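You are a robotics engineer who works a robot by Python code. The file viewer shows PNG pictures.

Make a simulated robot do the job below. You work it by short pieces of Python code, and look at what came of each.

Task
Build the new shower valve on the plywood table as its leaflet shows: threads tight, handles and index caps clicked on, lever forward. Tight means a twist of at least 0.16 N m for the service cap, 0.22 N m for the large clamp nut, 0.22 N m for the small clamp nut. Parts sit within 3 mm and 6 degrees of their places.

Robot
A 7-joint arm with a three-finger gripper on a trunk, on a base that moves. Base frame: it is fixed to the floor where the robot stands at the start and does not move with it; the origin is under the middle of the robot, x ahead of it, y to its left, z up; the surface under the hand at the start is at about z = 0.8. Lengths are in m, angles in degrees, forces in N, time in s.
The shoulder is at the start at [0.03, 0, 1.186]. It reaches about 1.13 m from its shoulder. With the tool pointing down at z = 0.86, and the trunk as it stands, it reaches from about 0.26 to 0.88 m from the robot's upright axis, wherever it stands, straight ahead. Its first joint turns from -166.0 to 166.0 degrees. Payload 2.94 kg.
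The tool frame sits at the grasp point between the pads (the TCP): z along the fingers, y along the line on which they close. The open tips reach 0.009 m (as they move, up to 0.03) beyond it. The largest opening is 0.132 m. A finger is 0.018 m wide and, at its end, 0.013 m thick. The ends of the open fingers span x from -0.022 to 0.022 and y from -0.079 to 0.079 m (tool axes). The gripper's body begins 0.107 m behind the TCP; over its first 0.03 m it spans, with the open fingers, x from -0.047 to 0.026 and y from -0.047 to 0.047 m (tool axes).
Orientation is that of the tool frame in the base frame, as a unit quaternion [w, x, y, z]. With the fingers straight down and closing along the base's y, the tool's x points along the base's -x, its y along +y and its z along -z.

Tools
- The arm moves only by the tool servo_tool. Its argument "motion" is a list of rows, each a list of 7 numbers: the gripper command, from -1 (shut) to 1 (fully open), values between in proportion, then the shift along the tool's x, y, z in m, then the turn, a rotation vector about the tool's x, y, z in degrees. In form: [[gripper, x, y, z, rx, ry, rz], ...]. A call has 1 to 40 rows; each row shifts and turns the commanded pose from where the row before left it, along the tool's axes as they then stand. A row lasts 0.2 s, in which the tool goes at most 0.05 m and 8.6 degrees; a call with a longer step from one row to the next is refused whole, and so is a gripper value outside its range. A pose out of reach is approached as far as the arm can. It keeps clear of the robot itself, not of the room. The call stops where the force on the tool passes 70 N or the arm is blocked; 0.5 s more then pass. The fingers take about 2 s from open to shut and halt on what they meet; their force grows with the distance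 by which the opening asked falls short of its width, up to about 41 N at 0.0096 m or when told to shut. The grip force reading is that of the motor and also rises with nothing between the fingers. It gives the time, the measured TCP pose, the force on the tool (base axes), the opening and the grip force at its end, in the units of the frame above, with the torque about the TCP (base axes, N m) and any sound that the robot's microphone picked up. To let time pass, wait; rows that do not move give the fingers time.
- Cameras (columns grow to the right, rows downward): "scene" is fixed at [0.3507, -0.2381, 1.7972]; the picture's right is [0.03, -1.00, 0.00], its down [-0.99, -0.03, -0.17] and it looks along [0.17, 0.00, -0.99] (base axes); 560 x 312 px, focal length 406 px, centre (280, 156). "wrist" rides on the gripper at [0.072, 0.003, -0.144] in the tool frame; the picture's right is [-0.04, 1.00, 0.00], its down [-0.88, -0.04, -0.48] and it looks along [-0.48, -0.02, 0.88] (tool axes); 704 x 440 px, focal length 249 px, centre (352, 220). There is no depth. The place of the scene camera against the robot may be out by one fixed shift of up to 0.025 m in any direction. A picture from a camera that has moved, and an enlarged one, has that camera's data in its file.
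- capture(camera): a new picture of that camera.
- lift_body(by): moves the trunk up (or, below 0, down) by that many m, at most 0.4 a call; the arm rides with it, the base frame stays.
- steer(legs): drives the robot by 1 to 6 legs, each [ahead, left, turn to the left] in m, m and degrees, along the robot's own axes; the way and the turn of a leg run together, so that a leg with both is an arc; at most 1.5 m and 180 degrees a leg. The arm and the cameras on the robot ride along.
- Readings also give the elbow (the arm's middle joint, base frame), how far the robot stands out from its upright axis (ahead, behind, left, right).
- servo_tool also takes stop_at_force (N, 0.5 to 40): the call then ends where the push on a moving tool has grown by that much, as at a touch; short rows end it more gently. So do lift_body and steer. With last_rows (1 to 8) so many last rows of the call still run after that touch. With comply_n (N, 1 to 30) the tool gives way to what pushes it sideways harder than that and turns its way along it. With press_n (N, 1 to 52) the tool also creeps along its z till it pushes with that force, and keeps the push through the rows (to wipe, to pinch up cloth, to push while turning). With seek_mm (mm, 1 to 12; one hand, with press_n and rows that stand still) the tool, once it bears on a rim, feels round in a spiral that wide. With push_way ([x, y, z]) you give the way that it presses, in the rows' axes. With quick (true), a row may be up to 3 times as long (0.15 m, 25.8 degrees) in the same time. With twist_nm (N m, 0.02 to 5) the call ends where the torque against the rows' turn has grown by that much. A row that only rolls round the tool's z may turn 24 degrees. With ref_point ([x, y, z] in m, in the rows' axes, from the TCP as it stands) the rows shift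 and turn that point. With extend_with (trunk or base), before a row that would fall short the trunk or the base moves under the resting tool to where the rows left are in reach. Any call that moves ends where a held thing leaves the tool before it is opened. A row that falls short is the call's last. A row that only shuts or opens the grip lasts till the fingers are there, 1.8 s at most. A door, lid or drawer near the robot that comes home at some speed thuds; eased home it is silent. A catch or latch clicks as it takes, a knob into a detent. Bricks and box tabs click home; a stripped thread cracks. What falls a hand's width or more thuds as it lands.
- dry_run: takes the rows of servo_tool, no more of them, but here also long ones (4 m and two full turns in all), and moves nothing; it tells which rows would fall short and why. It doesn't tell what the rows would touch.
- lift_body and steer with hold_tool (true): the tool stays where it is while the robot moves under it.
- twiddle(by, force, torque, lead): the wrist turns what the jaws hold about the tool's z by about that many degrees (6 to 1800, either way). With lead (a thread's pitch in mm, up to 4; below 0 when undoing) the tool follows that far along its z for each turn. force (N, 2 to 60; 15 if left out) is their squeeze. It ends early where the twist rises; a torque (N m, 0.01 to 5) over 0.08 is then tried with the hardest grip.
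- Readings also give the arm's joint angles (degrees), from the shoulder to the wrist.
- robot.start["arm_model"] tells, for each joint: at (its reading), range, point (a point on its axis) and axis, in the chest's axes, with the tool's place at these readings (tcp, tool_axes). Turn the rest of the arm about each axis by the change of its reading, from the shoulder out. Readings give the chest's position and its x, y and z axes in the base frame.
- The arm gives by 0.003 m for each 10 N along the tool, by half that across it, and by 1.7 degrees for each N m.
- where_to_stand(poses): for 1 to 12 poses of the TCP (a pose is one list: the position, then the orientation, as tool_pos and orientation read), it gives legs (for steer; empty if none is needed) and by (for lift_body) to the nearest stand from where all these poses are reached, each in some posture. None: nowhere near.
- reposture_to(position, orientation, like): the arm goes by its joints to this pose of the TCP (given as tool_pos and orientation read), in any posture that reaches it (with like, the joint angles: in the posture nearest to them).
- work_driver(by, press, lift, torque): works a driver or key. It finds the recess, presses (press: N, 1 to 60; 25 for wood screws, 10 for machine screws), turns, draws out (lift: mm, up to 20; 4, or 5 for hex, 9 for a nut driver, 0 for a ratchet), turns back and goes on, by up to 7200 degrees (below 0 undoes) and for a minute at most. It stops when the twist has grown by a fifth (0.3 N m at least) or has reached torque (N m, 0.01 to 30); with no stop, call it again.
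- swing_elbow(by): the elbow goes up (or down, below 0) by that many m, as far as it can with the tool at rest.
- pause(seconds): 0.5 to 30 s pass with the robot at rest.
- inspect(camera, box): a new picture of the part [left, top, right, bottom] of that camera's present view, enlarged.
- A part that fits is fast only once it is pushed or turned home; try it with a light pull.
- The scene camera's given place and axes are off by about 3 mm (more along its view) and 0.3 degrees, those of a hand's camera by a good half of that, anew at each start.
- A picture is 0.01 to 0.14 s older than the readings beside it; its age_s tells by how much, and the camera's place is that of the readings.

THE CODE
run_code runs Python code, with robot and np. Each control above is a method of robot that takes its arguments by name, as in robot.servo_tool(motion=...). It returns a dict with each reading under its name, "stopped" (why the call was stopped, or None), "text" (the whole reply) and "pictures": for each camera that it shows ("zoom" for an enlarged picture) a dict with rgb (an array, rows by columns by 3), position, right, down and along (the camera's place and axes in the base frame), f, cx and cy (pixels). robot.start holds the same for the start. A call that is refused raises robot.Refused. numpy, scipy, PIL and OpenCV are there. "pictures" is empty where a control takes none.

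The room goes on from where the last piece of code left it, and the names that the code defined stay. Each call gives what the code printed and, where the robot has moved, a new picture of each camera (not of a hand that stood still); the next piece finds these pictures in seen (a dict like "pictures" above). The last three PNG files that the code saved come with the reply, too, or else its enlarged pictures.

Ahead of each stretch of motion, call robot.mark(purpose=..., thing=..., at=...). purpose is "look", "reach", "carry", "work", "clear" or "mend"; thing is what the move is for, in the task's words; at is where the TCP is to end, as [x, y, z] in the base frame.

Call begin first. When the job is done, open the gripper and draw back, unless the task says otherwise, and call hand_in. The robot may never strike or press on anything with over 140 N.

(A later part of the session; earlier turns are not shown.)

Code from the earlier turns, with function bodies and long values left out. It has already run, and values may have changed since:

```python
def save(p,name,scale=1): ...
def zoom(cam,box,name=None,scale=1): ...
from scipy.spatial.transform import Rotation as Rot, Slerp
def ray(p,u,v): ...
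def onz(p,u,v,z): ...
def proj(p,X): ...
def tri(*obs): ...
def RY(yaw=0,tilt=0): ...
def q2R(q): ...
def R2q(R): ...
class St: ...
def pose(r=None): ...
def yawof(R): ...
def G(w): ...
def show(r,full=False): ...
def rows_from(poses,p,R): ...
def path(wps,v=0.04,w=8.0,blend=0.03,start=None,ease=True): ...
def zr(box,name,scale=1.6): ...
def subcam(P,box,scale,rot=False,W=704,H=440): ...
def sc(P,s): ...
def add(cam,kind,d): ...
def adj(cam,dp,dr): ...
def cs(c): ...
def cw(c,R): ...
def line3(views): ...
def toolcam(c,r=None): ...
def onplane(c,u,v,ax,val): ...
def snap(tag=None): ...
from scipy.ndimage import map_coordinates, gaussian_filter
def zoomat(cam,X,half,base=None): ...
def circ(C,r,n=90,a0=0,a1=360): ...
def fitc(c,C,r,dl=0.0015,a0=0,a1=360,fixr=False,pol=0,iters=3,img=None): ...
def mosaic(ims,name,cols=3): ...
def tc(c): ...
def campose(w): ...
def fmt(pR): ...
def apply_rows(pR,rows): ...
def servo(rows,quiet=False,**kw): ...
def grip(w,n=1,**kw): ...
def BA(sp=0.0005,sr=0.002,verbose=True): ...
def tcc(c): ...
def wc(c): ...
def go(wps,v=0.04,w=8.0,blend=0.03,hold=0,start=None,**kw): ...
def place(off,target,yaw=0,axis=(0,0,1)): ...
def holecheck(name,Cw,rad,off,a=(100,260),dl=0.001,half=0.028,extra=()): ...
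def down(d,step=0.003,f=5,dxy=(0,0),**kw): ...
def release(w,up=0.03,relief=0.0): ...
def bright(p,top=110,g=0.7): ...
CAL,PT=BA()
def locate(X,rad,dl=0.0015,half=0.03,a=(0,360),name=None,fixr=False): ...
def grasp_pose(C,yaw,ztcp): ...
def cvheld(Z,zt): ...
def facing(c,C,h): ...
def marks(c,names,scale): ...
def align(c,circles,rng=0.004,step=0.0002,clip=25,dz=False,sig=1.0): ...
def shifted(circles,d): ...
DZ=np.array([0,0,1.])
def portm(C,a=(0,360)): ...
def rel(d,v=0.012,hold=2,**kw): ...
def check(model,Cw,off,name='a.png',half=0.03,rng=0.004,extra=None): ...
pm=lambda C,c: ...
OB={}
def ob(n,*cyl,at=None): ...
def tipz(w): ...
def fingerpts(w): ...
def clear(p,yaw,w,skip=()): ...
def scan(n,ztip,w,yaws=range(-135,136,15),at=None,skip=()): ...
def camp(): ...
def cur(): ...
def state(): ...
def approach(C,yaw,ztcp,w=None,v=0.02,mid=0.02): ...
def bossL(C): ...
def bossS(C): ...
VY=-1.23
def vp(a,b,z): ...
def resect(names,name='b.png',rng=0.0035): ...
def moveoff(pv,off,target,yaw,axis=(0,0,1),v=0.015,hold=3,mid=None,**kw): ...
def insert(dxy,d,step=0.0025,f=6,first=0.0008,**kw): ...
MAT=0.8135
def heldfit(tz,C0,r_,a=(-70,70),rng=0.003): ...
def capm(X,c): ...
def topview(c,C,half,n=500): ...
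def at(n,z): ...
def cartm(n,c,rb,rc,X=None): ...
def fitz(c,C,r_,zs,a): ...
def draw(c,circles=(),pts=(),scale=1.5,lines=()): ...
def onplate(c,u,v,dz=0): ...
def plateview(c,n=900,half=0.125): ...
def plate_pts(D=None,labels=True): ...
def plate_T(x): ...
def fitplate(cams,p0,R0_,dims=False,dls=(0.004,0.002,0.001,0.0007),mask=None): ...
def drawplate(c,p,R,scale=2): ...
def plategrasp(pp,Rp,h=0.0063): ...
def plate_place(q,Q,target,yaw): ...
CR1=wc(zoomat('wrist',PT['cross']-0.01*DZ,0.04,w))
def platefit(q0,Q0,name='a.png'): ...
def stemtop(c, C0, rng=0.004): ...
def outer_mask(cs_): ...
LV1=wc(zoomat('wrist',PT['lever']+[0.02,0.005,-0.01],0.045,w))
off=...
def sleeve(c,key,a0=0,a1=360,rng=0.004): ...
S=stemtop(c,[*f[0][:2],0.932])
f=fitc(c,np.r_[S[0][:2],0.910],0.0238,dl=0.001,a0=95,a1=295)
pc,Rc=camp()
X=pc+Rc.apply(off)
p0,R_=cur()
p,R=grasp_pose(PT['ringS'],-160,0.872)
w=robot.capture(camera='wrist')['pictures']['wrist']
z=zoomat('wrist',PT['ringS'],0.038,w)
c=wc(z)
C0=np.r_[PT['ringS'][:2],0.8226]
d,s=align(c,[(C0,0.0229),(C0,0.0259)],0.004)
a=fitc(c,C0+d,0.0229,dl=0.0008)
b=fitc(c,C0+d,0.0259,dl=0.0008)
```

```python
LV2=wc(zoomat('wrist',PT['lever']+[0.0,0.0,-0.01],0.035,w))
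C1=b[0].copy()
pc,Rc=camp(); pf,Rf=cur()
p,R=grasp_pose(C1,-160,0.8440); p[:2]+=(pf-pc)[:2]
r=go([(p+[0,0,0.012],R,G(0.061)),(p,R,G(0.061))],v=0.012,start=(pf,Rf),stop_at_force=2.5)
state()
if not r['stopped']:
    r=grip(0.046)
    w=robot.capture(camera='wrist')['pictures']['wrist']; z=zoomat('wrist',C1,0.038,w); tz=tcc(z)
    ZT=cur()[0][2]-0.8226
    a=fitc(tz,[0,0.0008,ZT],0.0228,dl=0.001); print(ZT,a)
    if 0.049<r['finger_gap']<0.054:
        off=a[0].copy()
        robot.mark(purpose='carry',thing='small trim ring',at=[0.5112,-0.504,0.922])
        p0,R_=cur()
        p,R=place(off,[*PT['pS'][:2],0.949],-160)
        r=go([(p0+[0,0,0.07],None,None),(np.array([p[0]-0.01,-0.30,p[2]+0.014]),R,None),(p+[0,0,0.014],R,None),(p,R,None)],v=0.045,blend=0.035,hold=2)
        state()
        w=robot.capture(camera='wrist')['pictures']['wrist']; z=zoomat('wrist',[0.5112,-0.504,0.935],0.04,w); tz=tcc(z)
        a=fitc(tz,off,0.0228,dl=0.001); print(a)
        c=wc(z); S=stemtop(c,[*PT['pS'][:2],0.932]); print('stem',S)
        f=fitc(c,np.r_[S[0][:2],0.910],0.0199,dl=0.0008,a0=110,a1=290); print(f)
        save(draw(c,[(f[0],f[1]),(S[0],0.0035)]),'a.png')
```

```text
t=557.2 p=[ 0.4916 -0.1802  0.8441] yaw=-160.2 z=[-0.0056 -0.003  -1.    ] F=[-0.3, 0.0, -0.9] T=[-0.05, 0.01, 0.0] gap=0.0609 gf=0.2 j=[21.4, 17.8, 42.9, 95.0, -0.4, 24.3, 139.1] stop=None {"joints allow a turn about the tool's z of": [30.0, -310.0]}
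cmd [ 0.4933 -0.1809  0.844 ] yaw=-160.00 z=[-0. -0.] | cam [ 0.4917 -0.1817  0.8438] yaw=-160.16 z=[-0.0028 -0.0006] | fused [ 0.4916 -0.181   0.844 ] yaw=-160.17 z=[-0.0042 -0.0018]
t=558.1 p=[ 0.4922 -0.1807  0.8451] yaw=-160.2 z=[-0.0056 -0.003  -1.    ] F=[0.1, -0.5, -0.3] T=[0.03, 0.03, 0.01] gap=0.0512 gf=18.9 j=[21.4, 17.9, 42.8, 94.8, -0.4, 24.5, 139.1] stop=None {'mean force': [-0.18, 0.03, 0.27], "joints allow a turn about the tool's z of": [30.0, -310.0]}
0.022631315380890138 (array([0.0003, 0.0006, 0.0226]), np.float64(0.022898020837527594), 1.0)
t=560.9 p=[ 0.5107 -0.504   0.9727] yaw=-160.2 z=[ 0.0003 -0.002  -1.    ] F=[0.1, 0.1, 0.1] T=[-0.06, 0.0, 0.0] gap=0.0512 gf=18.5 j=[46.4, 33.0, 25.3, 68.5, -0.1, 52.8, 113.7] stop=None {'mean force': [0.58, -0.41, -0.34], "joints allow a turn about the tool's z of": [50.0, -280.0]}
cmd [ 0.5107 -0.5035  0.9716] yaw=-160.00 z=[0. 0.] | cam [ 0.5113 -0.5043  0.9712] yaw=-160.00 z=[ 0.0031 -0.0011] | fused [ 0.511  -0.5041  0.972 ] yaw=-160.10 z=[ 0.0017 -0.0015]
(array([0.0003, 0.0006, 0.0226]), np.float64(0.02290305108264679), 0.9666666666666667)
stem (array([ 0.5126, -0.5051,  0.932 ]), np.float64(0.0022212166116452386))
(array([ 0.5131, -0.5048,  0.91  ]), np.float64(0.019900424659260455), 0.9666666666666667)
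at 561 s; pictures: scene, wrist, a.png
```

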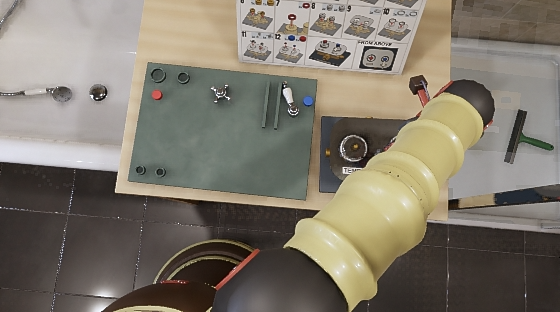

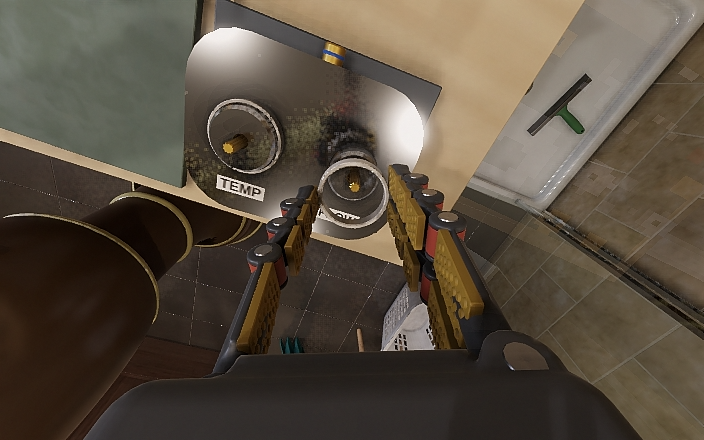

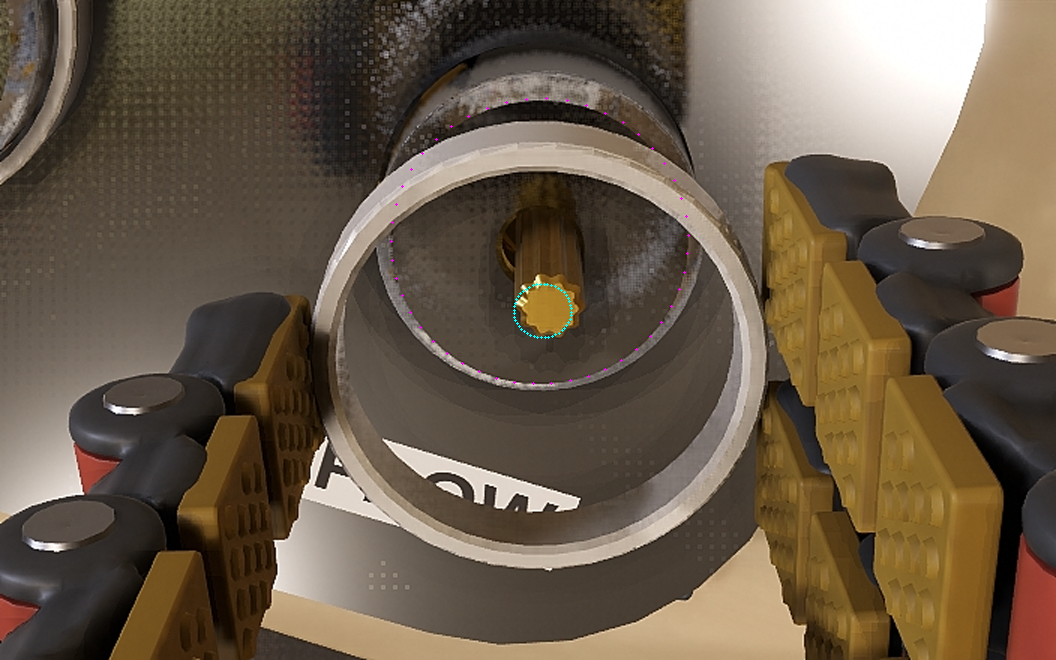

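```python
r=moveoff(camp(),off,[*f[0][:2],0.9215],-160,v=0.015,mid=0.012,hold=2)
w=robot.capture(camera='wrist')['pictures']['wrist']; z=zoomat('wrist',[0.5112,-0.504,0.915],0.038,w); c=wc(z)
C0=np.r_[f[0][:2],0.910]
d,s=align(c,[(C0,0.0199,110,290),(C0-0.0022*DZ,0.0221,110,150),(C0-0.0022*DZ,0.0221,250,290),(C0,0.0058)],0.003,0.0002); print(d,s)
f=fitc(c,C0+d,0.0199,dl=0.0005,a0=100,a1=300,fixr=True); print(f)
pc,Rc=camp(); X=pc+Rc.apply(off); print('ring',X,f[0][:2]-X[:2])
save(draw(c,[(f[0],f[1]),(f[0],0.0058),(X,0.0229)]),'a.png')
```

```text
t=562.0 p=[ 0.5113 -0.504   0.9437] yaw=-160.2 z=[ 0.  0. -1.] F=[1.2, -0.1, 0.2] T=[-0.03, 0.01, -0.02] gap=0.0512 gf=18.3 j=[46.4, 35.0, 26.1, 67.9, 0.0, 50.6, 113.7] stop=None {'mean force': [-0.21, -0.25, -0.59], "joints allow a turn about the tool's z of": [50.0, -280.0]}
[-0.0009 -0.0002  0.    ] 0.5348495309389272
(array([ 0.5121, -0.5049,  0.91  ]), 0.0199, 0.8583333333333333)
ring [ 0.5127 -0.5055  0.9213] [-0.0006  0.0005]
at 562 s; pictures: scene, wrist, a.png
```

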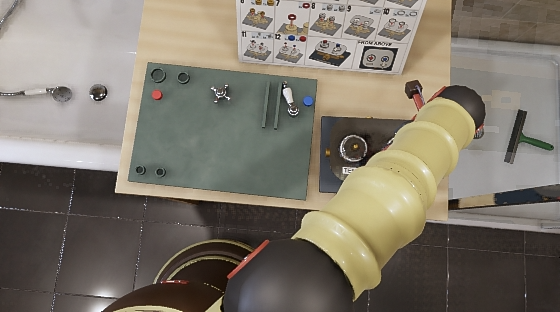

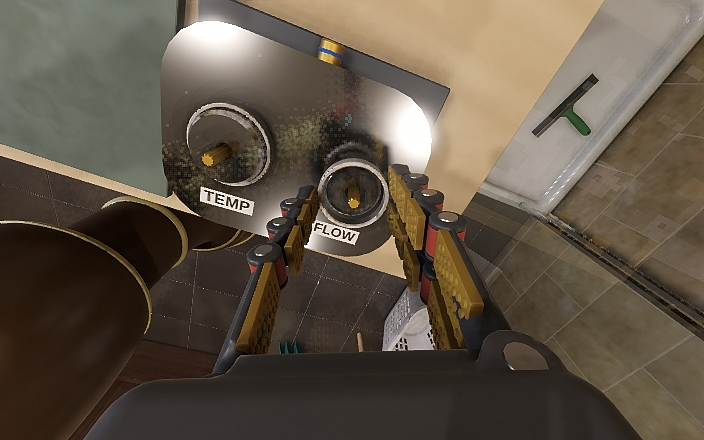

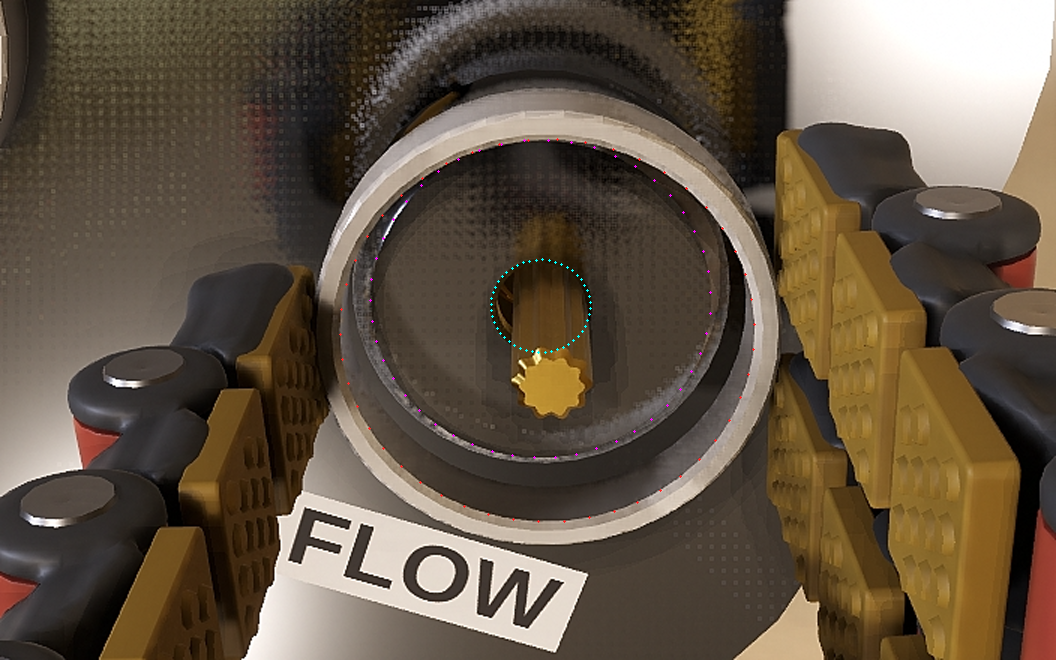

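```python
r=insert([-0.0005,0.0004],0.0230,step=0.003,f=5)
state()
w=robot.capture(camera='wrist')['pictures']['wrist']; z=zoomat('wrist',[0.5112,-0.504,0.905],0.04,w); c=wc(z)
pc,Rc=camp(); X=pc+Rc.apply(off); print('ring',X)
print(fitc(tcc(z),off,0.0259,dl=0.0008,a0=-80,a1=80,fixr=True))
save(draw(c,[(X,0.0259)]),'a.png')
zc=zoomat('scene',PT['cross']-0.008*DZ,0.04); CRS=cs(zc)
zl=zoomat('scene',PT['lever']+[0.025,0.005,-0.01],0.05); LVS=cs(zl)
mosaic([topview(CRS,PT['cross']-0.014*DZ,0.04,500),topview(LVS,PT['lever']+[0.025,0.005,-0.014],0.05,500)],'b.png',2)
mosaic([LV1['rgb'],LV2['rgb']],'c.png',2)
```

```text
t=564.0 p=[ 0.5104 -0.5039  0.9233] yaw=-160.1 z=[-0.0003  0.002  -1.    ] F=[0.1, 0.7, 4.5] T=[0.13, 0.1, -0.01] gap=0.0512 gf=18.4 j=[46.4, 36.3, 26.8, 67.6, 0.0, 49.1, 113.7] stop=None {"joints allow a turn about the tool's z of": [50.0, -280.0]}
cmd [ 0.5112 -0.5041  0.9208] yaw=-160.15 z=[ 0.0021 -0.0007] | cam [ 0.5119 -0.5047  0.924 ] yaw=-160.12 z=[-0.0005  0.0006] | fused [ 0.5112 -0.5043  0.9237] yaw=-160.10 z=[-0.0004  0.0013]
ring [ 0.5124 -0.5052  0.9014]
(array([0.0003, 0.0005, 0.0226]), 0.0259, 0.9333333333333333)
at 564 s; pictures: scene, wrist, a.png, b.png, c.png
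```

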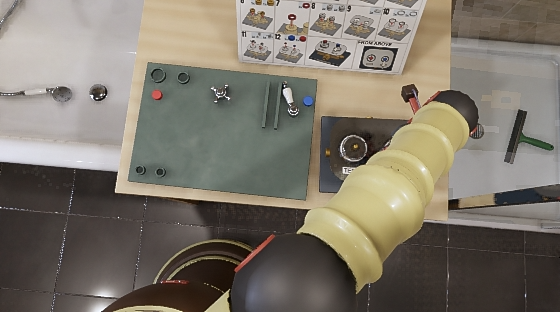

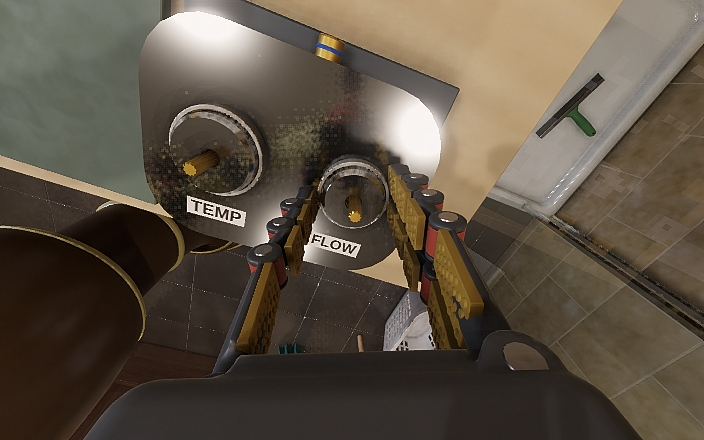

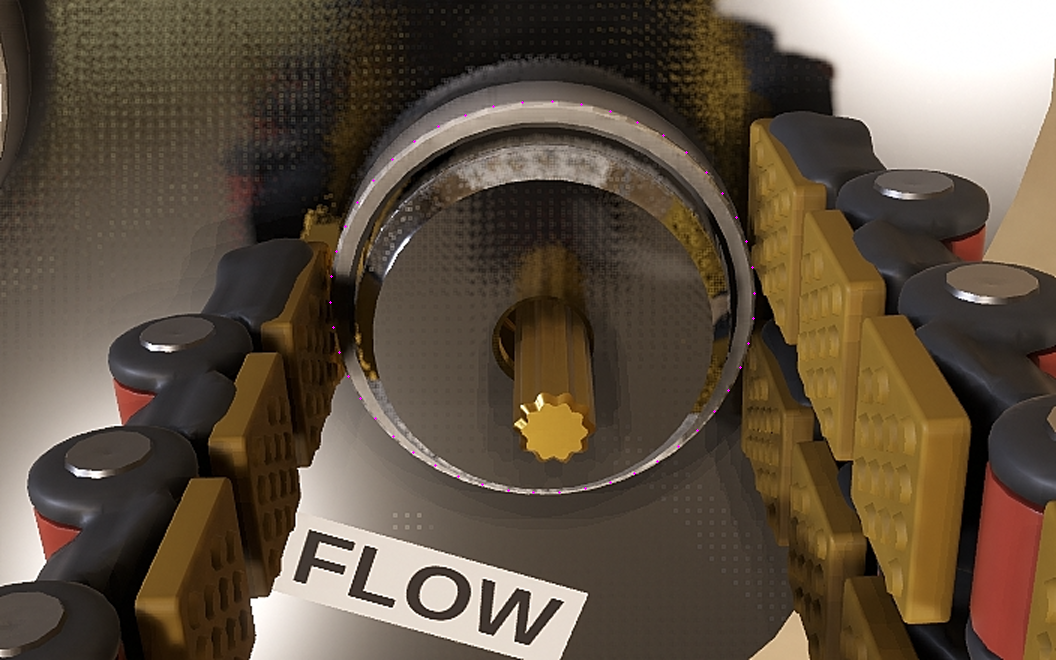

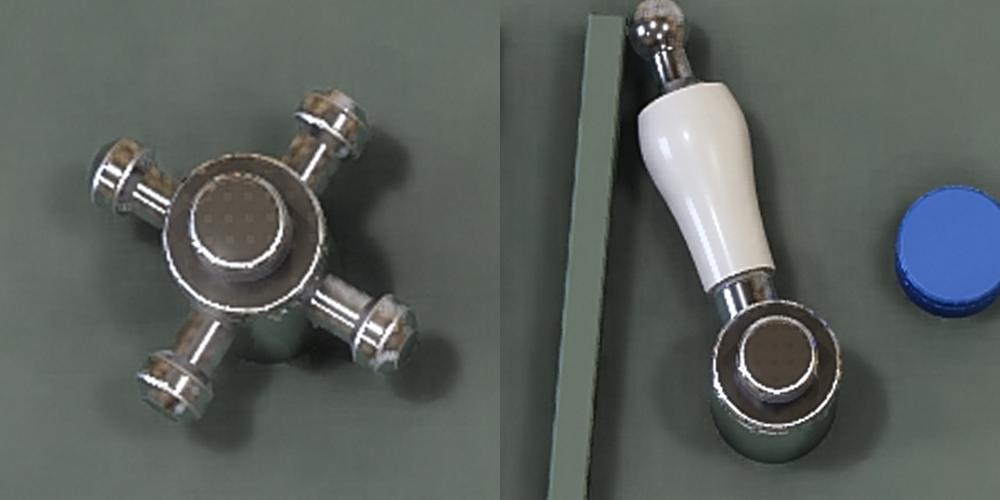

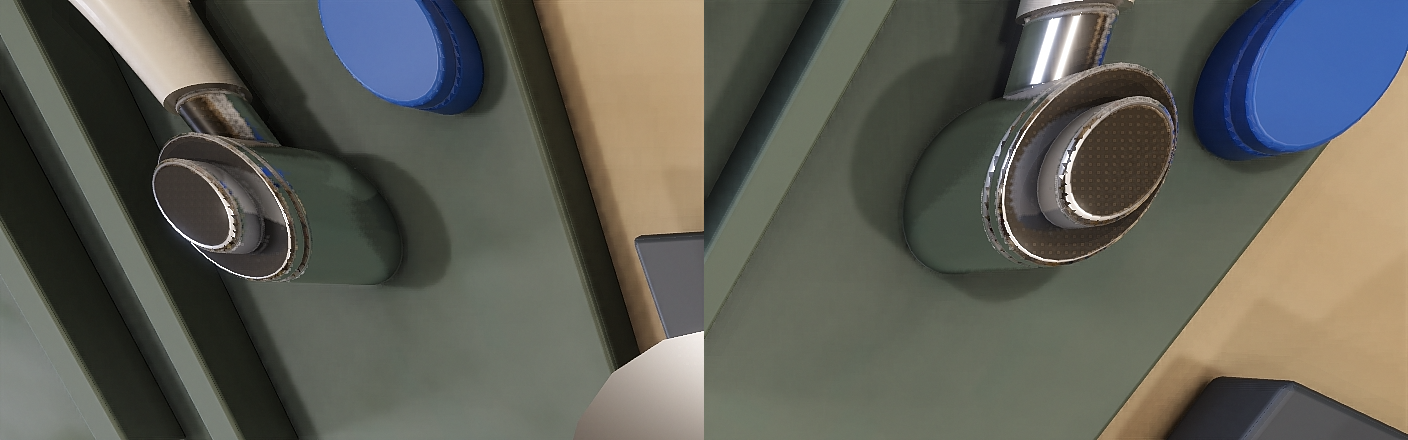

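```python
def tv2w(C,half,n,u,v): return np.array([C[0]+half-v*2*half/(n-1),C[1]+half-u*2*half/(n-1),C[2]])
Cc=PT['cross']-0.014*DZ
def both(uv1,uv2): return tri((CR1,uv1[0]/1.3,uv1[1]/1.3),(CRS,*proj(CRS,tv2w(Cc,0.04,500,*uv2))))
print('spigot top',both((441,358),(235,220)))
print('hub top',both((451,322),(245,232)))
print('ball +y tip',both((546,128),(100,170)))
print('ball +x',both((634,315),(333,122)))
print('ball -x',both((303,200),(175,385)))
zs=[0.8385,0.840,0.8415]
X,_=both((441,358),(235,220))
ims=[]
for z_ in zs:
    ims.append(draw(CR1,[(X,0.0068),(np.r_[X[:2],z_],0.0125),(np.r_[X[:2],MAT],0.0125)],scale=1))
mosaic(ims,'a.png',2)
Cl=PT['lever']+[0.025,0.005,-0.014]
XL,e=tri((LV1,193,203),(LV2,1120-704,160),(LVS,*proj(LVS,tv2w(Cl,0.05,500,779-500,352)))); print('lever spigot',XL,e)
mosaic([draw(k,[(XL,0.0068),(XL-0.006*DZ,0.0125),(np.r_[XL[:2],MAT],0.0125)],scale=1) for k in (LV1,LV2)],'b.png',2)
```

```text
spigot top (array([ 0.6595, -0.0914,  0.8463]), [0.0004020006592589591, 0.000402000659258978])
hub top (array([ 0.6593, -0.0919,  0.8402]), [0.00014534093840365945, 0.00014534093840374313])
ball +y tip (array([ 0.6735, -0.0672,  0.8291]), [0.0007940346636904167, 0.0007940346636906102])
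ball +x (array([ 0.6807, -0.1044,  0.8296]), [0.0003447907578280534, 0.0003447907578282287])
ball -x (array([ 0.6382, -0.079 ,  0.8297]), [0.00013046745170510965, 0.00013046745170525867])
lever spigot [ 0.6199 -0.2732  0.8455] [0.0015244243309900833, 0.0006032540615829176, 0.0009368475569688151]
at 564 s; pictures: a.png, b.png
```

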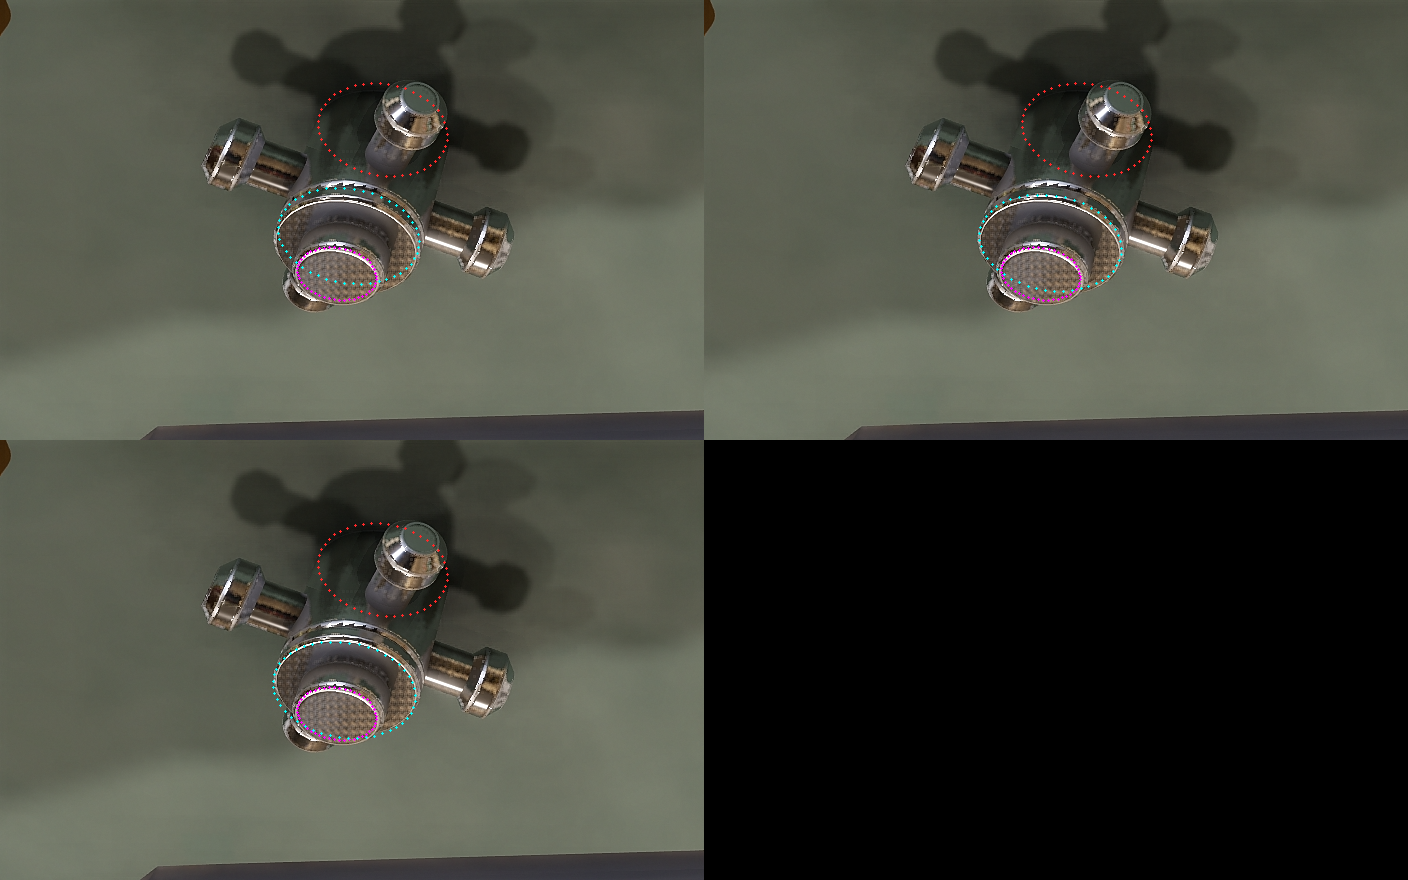

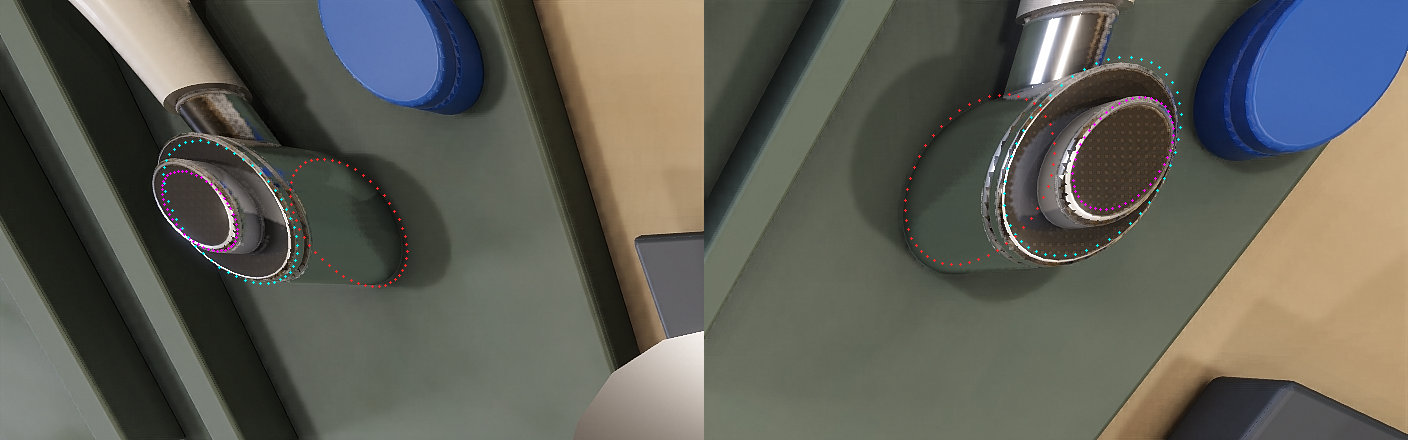

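```python
OB.pop('ringS',None)
PT['cross']=np.array([0.6594,-0.0916,0.8463])
robot.mark(purpose='clear',thing='small trim ring',at=[0.511,-0.504,0.98])
release(0.060,relief=0.001)
p0,R_=cur()
R=RY(-166); p=np.r_[PT['cross'][:2],0.886]-R.apply([0,0.0008-0.00375,0])
robot.mark(purpose='reach',thing='cross handle',at=[round(float(p[0]),4),round(float(p[1]),4),0.853])
r=go([(p0+[0,0,0.06],None,G(0.060)),(np.array([0.57,-0.33,0.98]),R,None),(p+[-0.008,-0.025,0.045],R,None),(p,R,None)],v=0.045,blend=0.035,hold=2)
state()
w=robot.capture(camera='wrist')['pictures']['wrist']; z=zoomat('wrist',PT['cross']-0.012*DZ,0.04,w); c=wc(z)
X=PT['cross']
mdl=[(X,0.007),(X-0.0061*DZ,0.012)]
d,s=align(c,mdl,0.004); print(d,s)
a=fitc(c,X+d,0.007,dl=0.0006); b=fitc(c,X+d-0.0061*DZ,0.012,dl=0.0006); print(a,b)
save(draw(c,[(a[0],a[1]),(b[0],b[1]),(np.r_[a[0][:2],MAT],0.0125)]),'a.png')
save(topview(c,np.r_[a[0][:2],0.8296],0.035,700),'b.png')
```

```text
t=565.5 p=[ 0.5112 -0.5022  0.9221] yaw=-160.1 z=[-0.0003  0.002  -1.    ] F=[0.8, -0.2, 0.9] T=[-0.01, 0.0, 0.03] gap=0.0597 gf=0.0 j=[46.3, 36.3, 26.8, 67.7, 0.0, 49.0, 113.8] stop=None {"joints allow a turn about the tool's z of": [50.0, -280.0]}
t=569.4 p=[ 0.6589 -0.0954  0.8853] yaw=-165.7 z=[-0.0002  0.002  -1.    ] F=[0.3, 0.0, 0.1] T=[0.02, -0.01, -0.01] gap=0.0597 gf=0.1 j=[8.8, 30.3, 32.6, 76.8, 0.2, 40.0, 156.8] stop=None {'mean force': [0.24, 0.06, -0.08], "joints allow a turn about the tool's z of": [10.0, -330.0]}
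cmd [ 0.6601 -0.0945  0.886 ] yaw=-166.00 z=[0. 0.] | cam [ 0.6583 -0.0959  0.8857] yaw=-165.78 z=[0.0017 0.0015] | fused [ 0.6586 -0.0956  0.8855] yaw=-165.76 z=[0.0007 0.0017]
[0.0002 0.0003 0.    ] 0.8553706761597918
(array([ 0.6596, -0.0914,  0.8463]), np.float64(0.006761252474365117), 1.0) (array([ 0.6596, -0.0914,  0.8402]), np.float64(0.012083493177878896), 1.0)
at 569 s; pictures: scene, wrist, a.png, b.png
```

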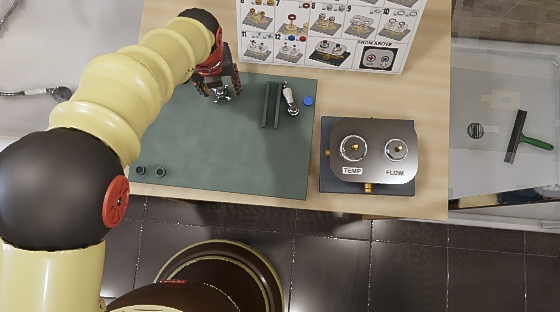

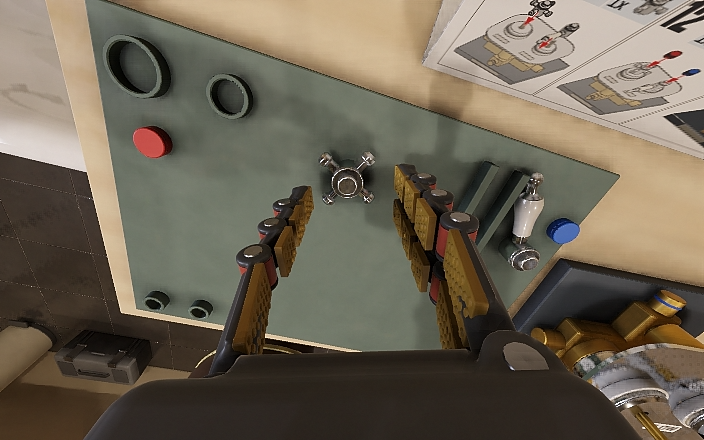

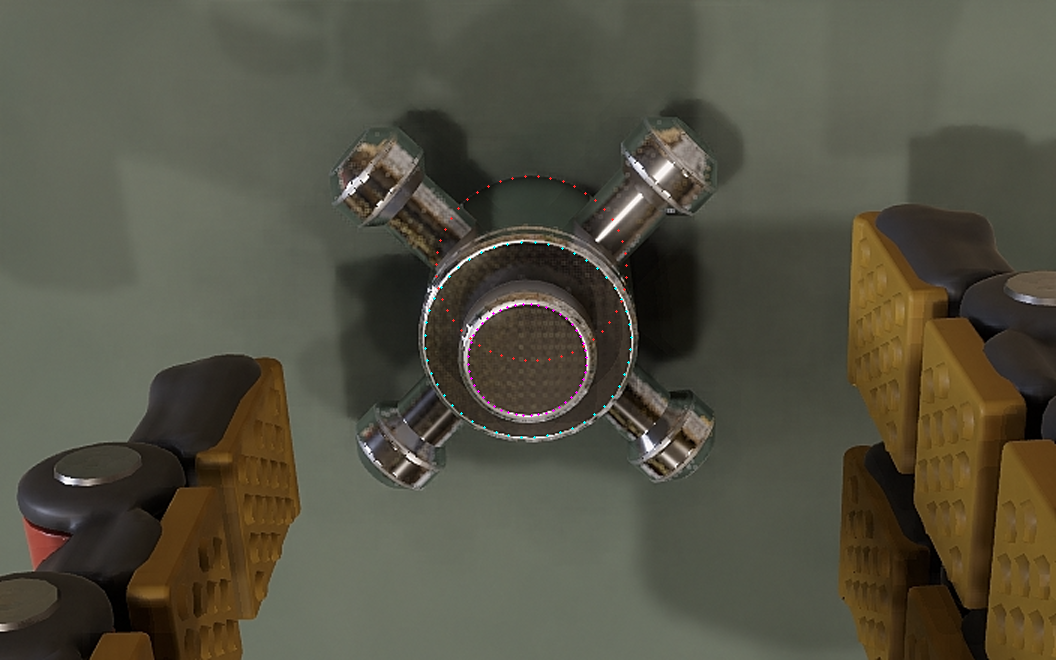

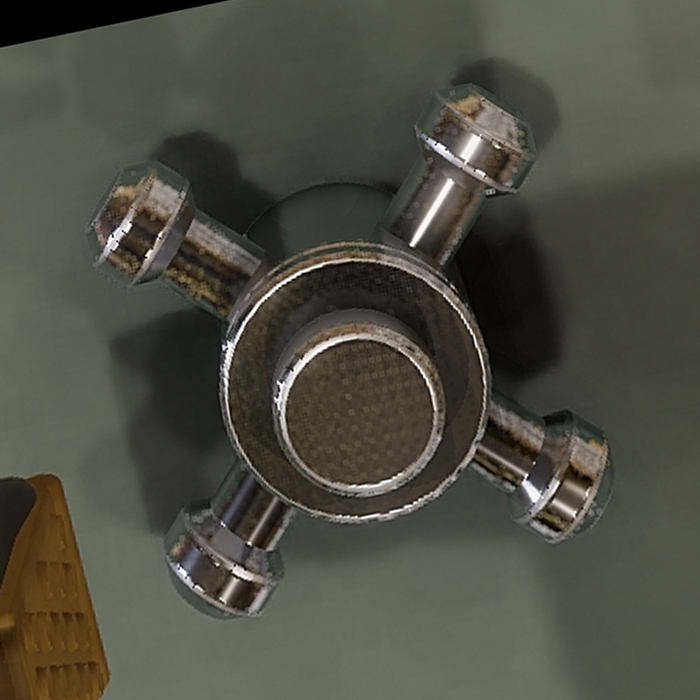

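```python
LV3=wc(zoomat('wrist',PT['lever']+[0.03,0.008,-0.012],0.05,w)); BL1=wc(zoomat('wrist',PT['blue'],0.02,w))
C1=a[0].copy()
pc,Rc=camp(); pf,Rf=cur()
R=RY(-166); p=np.r_[C1[:2],0.853]-R.apply([0,0.0008-0.00375,0]); p[:2]+=(pf-pc)[:2]
r=go([(p+[0,0,0.014],R,G(0.056)),(p,R,G(0.056))],v=0.014,start=(pf,Rf),stop_at_force=3)
state()
w=robot.capture(camera='wrist')['pictures']['wrist']; z=zoomat('wrist',C1-0.012*DZ,0.036,w); tz=tcc(z)
ZT=cur()[0][2]-0.8463
d,s=align(tz,[(np.array([0,-0.003,ZT]),0.0068),(np.array([0,-0.003,ZT+0.0061]),0.0121)],0.003); print(ZT,d,s)
save(z,'b.png',1.4)
if not r['stopped'] and abs(d[0])<0.0018:
    r=grip(0.029)
    w=robot.capture(camera='wrist')['pictures']['wrist']; z=zoomat('wrist',C1-0.012*DZ,0.036,w); tz=tcc(z)
    d,s=align(tz,[(np.array([0,-0.003,ZT]),0.0068),(np.array([0,-0.003,ZT+0.0061]),0.0121)],0.004); print(ZT,d,s)
    save(draw(tz,[(np.array([0,-0.003,ZT])+d,0.0068),(np.array([0,-0.003,ZT+0.0061])+d,0.0121),(np.array([0,-0.003,ZT+0.0328])+d,0.0125)]),'a.png')
```

```text
t=571.1 p=[ 0.6609 -0.094   0.854 ] yaw=-166.2 z=[-0.002  -0.0002 -1.    ] F=[0.3, 0.9, 0.1] T=[-0.01, 0.03, -0.02] gap=0.0562 gf=0.1 j=[8.6, 33.3, 33.4, 75.3, 0.2, 37.7, 157.5] stop=None {"joints allow a turn about the tool's z of": [10.0, -330.0]}
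cmd [ 0.6606 -0.094   0.853 ] yaw=-166.00 z=[-0. -0.] | cam [ 0.6611 -0.0949  0.8527] yaw=-166.28 z=[0.0014 0.0033] | fused [ 0.661  -0.0944  0.8533] yaw=-166.25 z=[-0.0003  0.0015]
0.007026921762791849 [-0.0001  0.0002  0.    ] 0.8760334642136154
t=572.2 p=[ 0.661  -0.0941  0.8544] yaw=-166.2 z=[-0.002  -0.0002 -1.    ] F=[-0.5, -1.2, 0.7] T=[0.0, -0.02, -0.01] gap=0.0372 gf=30.4 j=[8.6, 33.3, 33.3, 75.3, 0.1, 37.8, 157.5] stop=None {'mean force': [-0.14, -0.04, 0.11], "joints allow a turn about the tool's z of": [10.0, -330.0]}
0.007026921762791849 [ 0.0001 -0.0008  0.    ] 0.8498581830302644
at 572 s; pictures: scene, wrist, b.png, a.png
```

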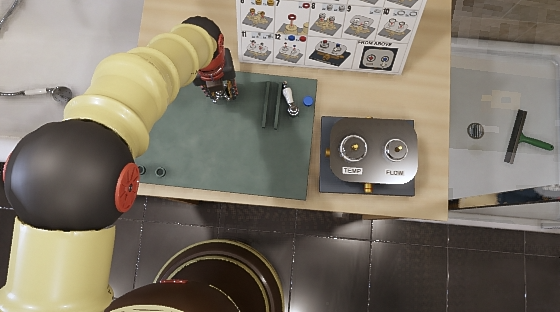

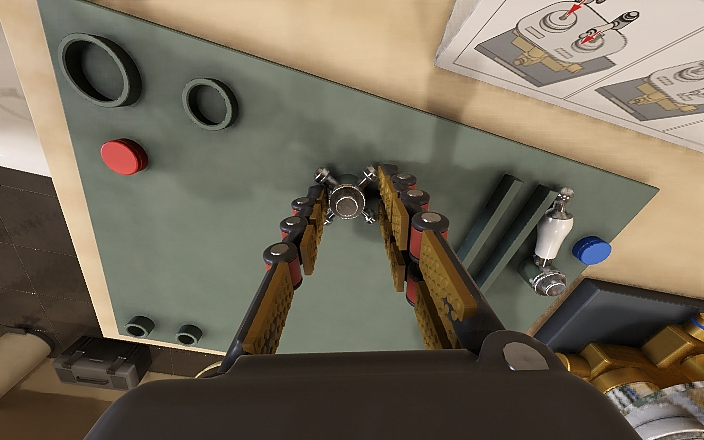

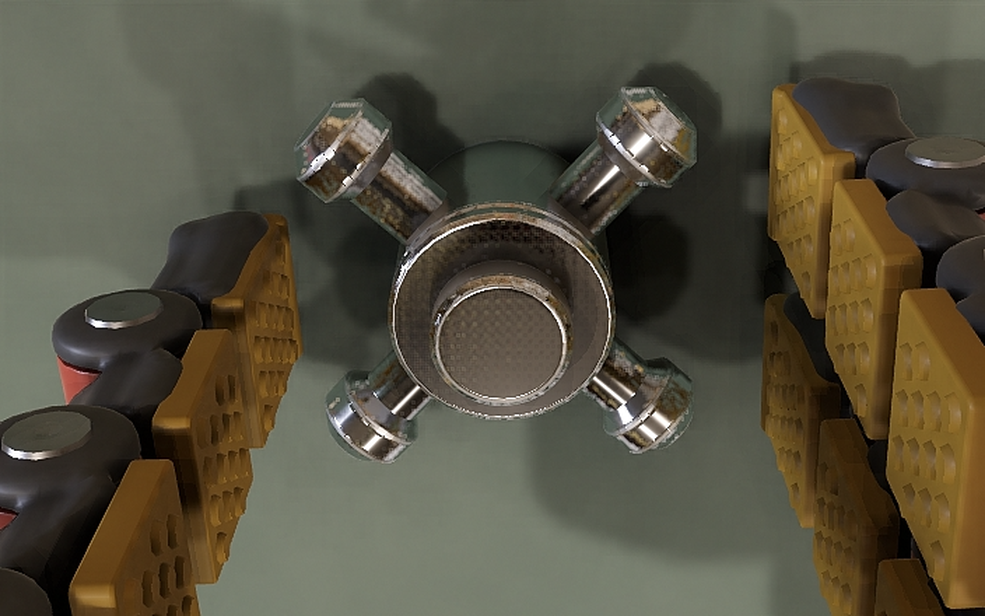

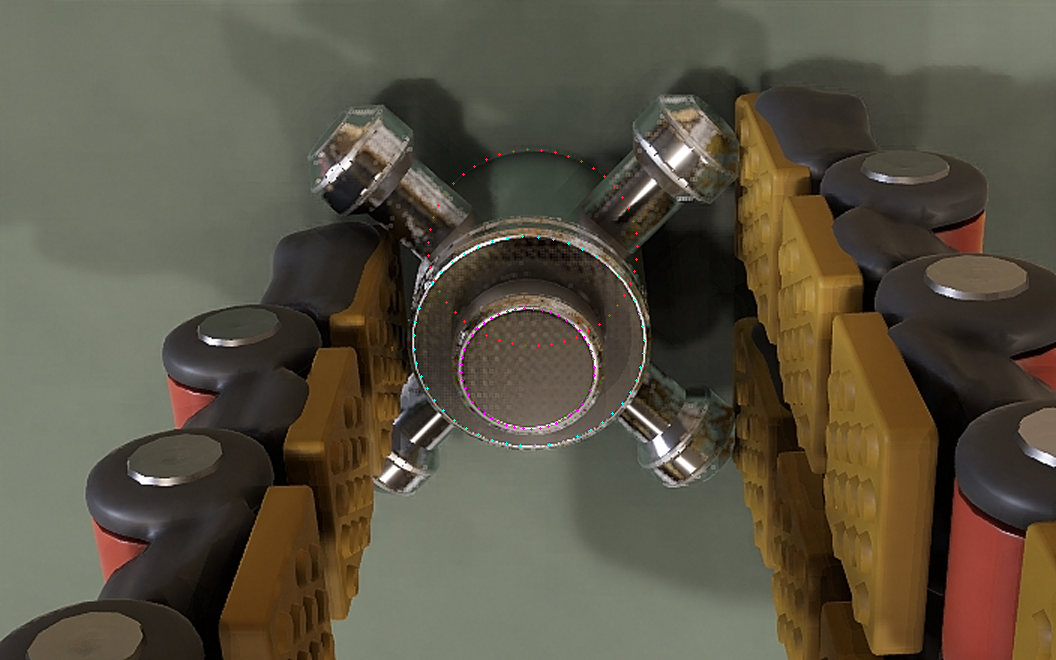

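```python
def hubfit(tz,C0,rng=0.003):
    C0=np.array(C0,float)
    d,s=align(tz,[(C0,0.0068),(C0+[0,0,0.0061],0.0121)],rng); top=C0+d
    bt=fitc(tz,top+[0,0,0.0320],0.0125,dl=0.0008,a0=-35,a1=35,fixr=True)
    print('hub top',top,round(s,2),'bottom',bt); return top,bt[0]
top,bot=hubfit(tz,np.array([0,-0.003,ZT])+d); HUB0=(top,bot)
robot.mark(purpose='carry',thing='cross handle',at=[0.513,-0.408,0.952])
p0,R_=cur()
p,R=place(top+[0,0,0.0328],[0.5125,-0.408,0.975],-136.3)
r=go([(p0+[0,0,0.07],None,None),(np.array([p[0]+0.04,p[1]+0.11,p[2]+0.005]),R,None),(p+[0,0,0.005],R,None),(p,R,None)],v=0.045,blend=0.035,hold=2)
state()
w=robot.capture(camera='wrist')['pictures']['wrist']; pc,Rc=camp()
z=zoomat('wrist',pc+Rc.apply(top+[0,0,0.015]),0.036,w); tz=tcc(z)
top,bot=hubfit(tz,top)
save(draw(tz,[(top,0.0068),(top+[0,0,0.0061],0.0121),(bot,0.0125)]),'a.png')
z2=zoomat('wrist',[0.513,-0.408,0.912],0.042,w); c=wc(z2); save(z2,'b.png',1.5)
```

```text
hub top [ 0.0001 -0.0038  0.007 ] 0.85 bottom (array([ 0.0001, -0.0036,  0.039 ]), 0.0125, 0.8083333333333333)
t=575.5 p=[ 0.5153 -0.4107  1.0152] yaw=-136.2 z=[-0.0037 -0.0015 -1.    ] F=[0.0, -0.6, -0.1] T=[0.02, 0.02, -0.01] gap=0.0372 gf=32.0 j=[40.2, 21.8, 27.6, 78.8, -0.2, 51.6, 96.1] stop=None {'mean force': [0.11, -0.07, -0.65], "joints allow a turn about the tool's z of": [70.0, -260.0]}
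cmd [ 0.5151 -0.4108  1.0148] yaw=-136.30 z=[-0.  0.] | cam [ 0.5165 -0.4106  1.0158] yaw=-136.25 z=[-0.0014  0.001 ] | fused [ 0.5159 -0.4107  1.0155] yaw=-136.23 z=[-0.0026 -0.0002]
hub top [-0.     -0.0039  0.007 ] 0.83 bottom (array([ 0.0002, -0.004 ,  0.039 ]), 0.0125, 1.0)
at 576 s; pictures: scene, wrist, a.png, b.png
```

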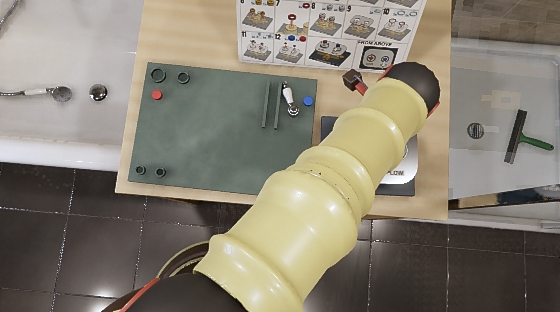

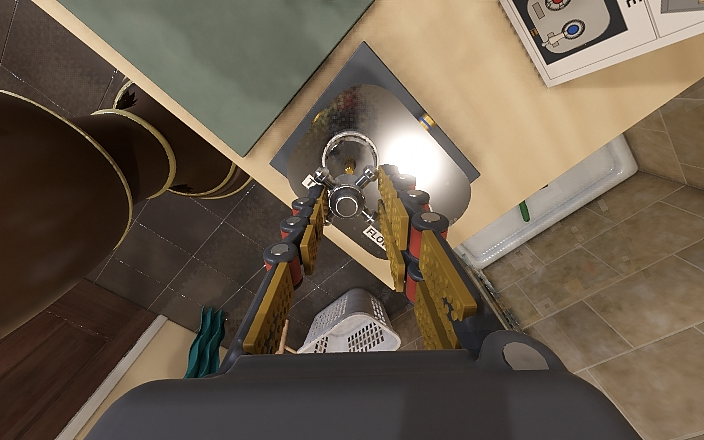

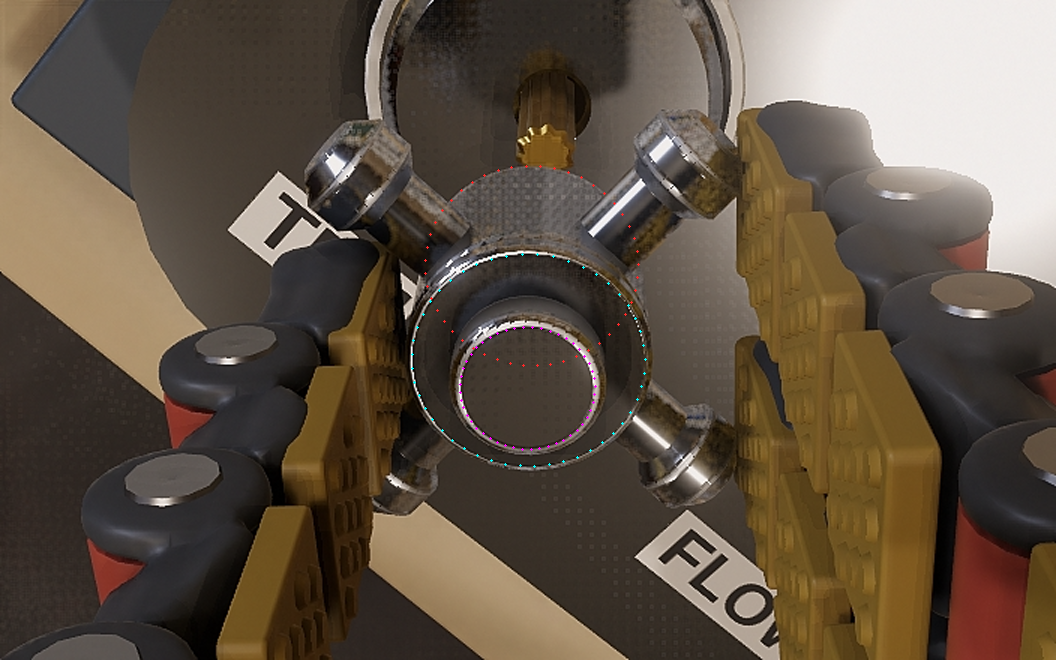

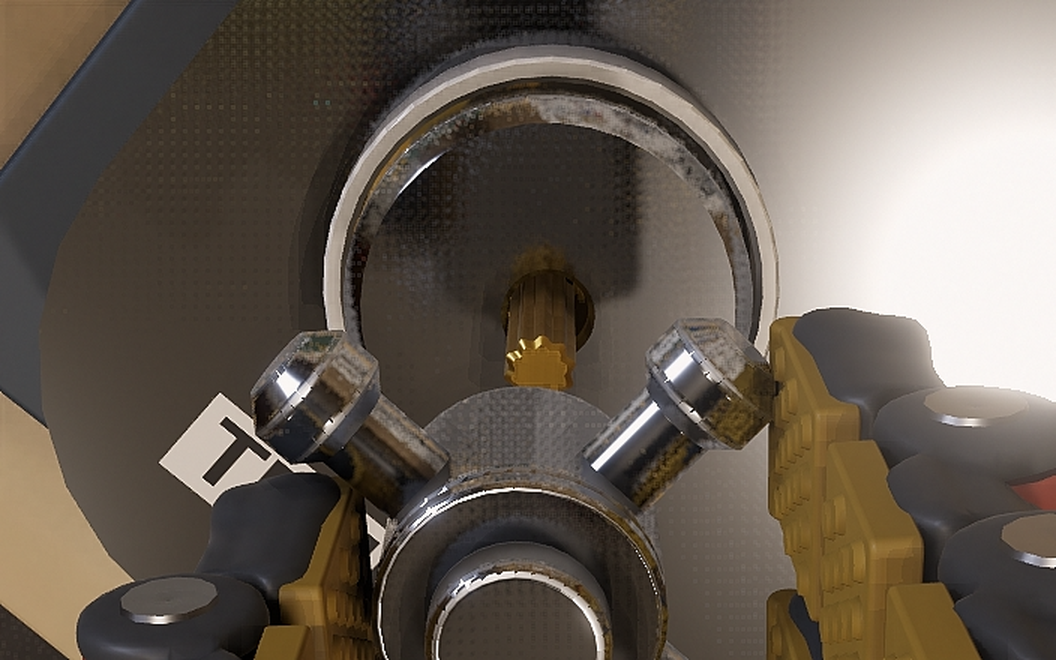

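```python
def star(C,ro=0.00355,ri=0.0029,ph=VY):
    a=np.radians(ph+np.arange(21)*18); rr=np.where(np.arange(21)%2==0,ro,ri); V=np.c_[rr*np.cos(a),rr*np.sin(a)]
    P=[];
    for i in range(20):
        for t in (0.25,0.5,0.75): P.append(np.r_[V[i]*(1-t)+V[i+1]*t,V[i+1]-V[i]])
    P=np.array(P); return np.c_[C[0]+P[:,0],C[1]+P[:,1],np.full(len(P),C[2])],np.c_[P[:,2:],np.zeros(len(P))]
def starfit(c,C,rng=0.003):
    im=gaussian_filter(np.asarray(c['rgb'],float).sum(-1),0.8); gy,gx=np.gradient(im)
    P,T=star(C); t=proj(c,P+T*0.01)-proj(c,P); t/=np.linalg.norm(t,axis=1)[:,None]; N=np.c_[-t[:,1],t[:,0]]
    best=(-1,None)
    for dx in np.arange(-rng,rng,0.0001):
        for dy in np.arange(-rng,rng,0.0001):
            u=proj(c,P+[dx,dy,0]); co=[u[:,1]-.5,u[:,0]-.5]
            s=np.tanh(np.abs(map_coordinates(gx,co,order=1)*N[:,0]+map_coordinates(gy,co,order=1)*N[:,1])/20).mean()
            if s>best[0]: best=(s,np.array(C)+[dx,dy,0])
    return best[1],round(best[0],2)
z3=zoomat('wrist',[0.513,-0.408,0.925],0.01,w); c3=wc(z3)
S,s=starfit(c3,[0.5135,-0.409,0.932],0.004); print('stem',S,s)
fs=fitc(c,np.r_[S[:2]+[0.0008,-0.0005],0.910],0.0238,dl=0.0009,a0=-45,a1=135); print('sleeve',fs)
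fr=fitc(c,np.r_[fs[0][:2],0.9005],0.0296,dl=0.0008,a0=-45,a1=135); print('ring',fr)
save(draw(c3,[(fs[0],0.0058)],pts=list(star(S)[0])),'a.png'); save(draw(c,[(fs[0],fs[1]),(fr[0],fr[1])]),'b.png')
mk=lambda cc,U:np.array([min(np.linalg.norm(onz(cc,u,v,0.892)[:2]-PT['pL'][:2]),np.linalg.norm(onz(cc,u,v,0.892)[:2]-PT['pS'][:2]))>0.04 for u,v in U])
zp=zoomat('wrist',[0.53,-0.43,0.892],0.11,w)
pp,Rp,_=fitplate([wc(zp)],np.array([0.5135,-0.4565,0.892]),Rot.from_euler('z',-1.3,degrees=True),mask=mk,dls=(0.002,0.001,0.0007)); save(drawplate(wc(zp),pp,Rp,1.5),'c.png')
```

```text
stem [ 0.5141 -0.4088  0.932 ] 0.66
sleeve (array([ 0.515 , -0.4092,  0.91  ]), np.float64(0.02389795092123678), 0.925)
ring (array([ 0.5154, -0.4092,  0.9005]), np.float64(0.029751403792574207), 0.9833333333333333)
plate [ 0.5141 -0.4563  0.8915] normal [0.0058 0.0007 1.    ] a-axis [ 0.9996 -0.026  -0.0057] dims [0.075 0.1   0.027 0.023 0.048] n 36 med 0.26
at 576 s; pictures: a.png, b.png, c.png
```

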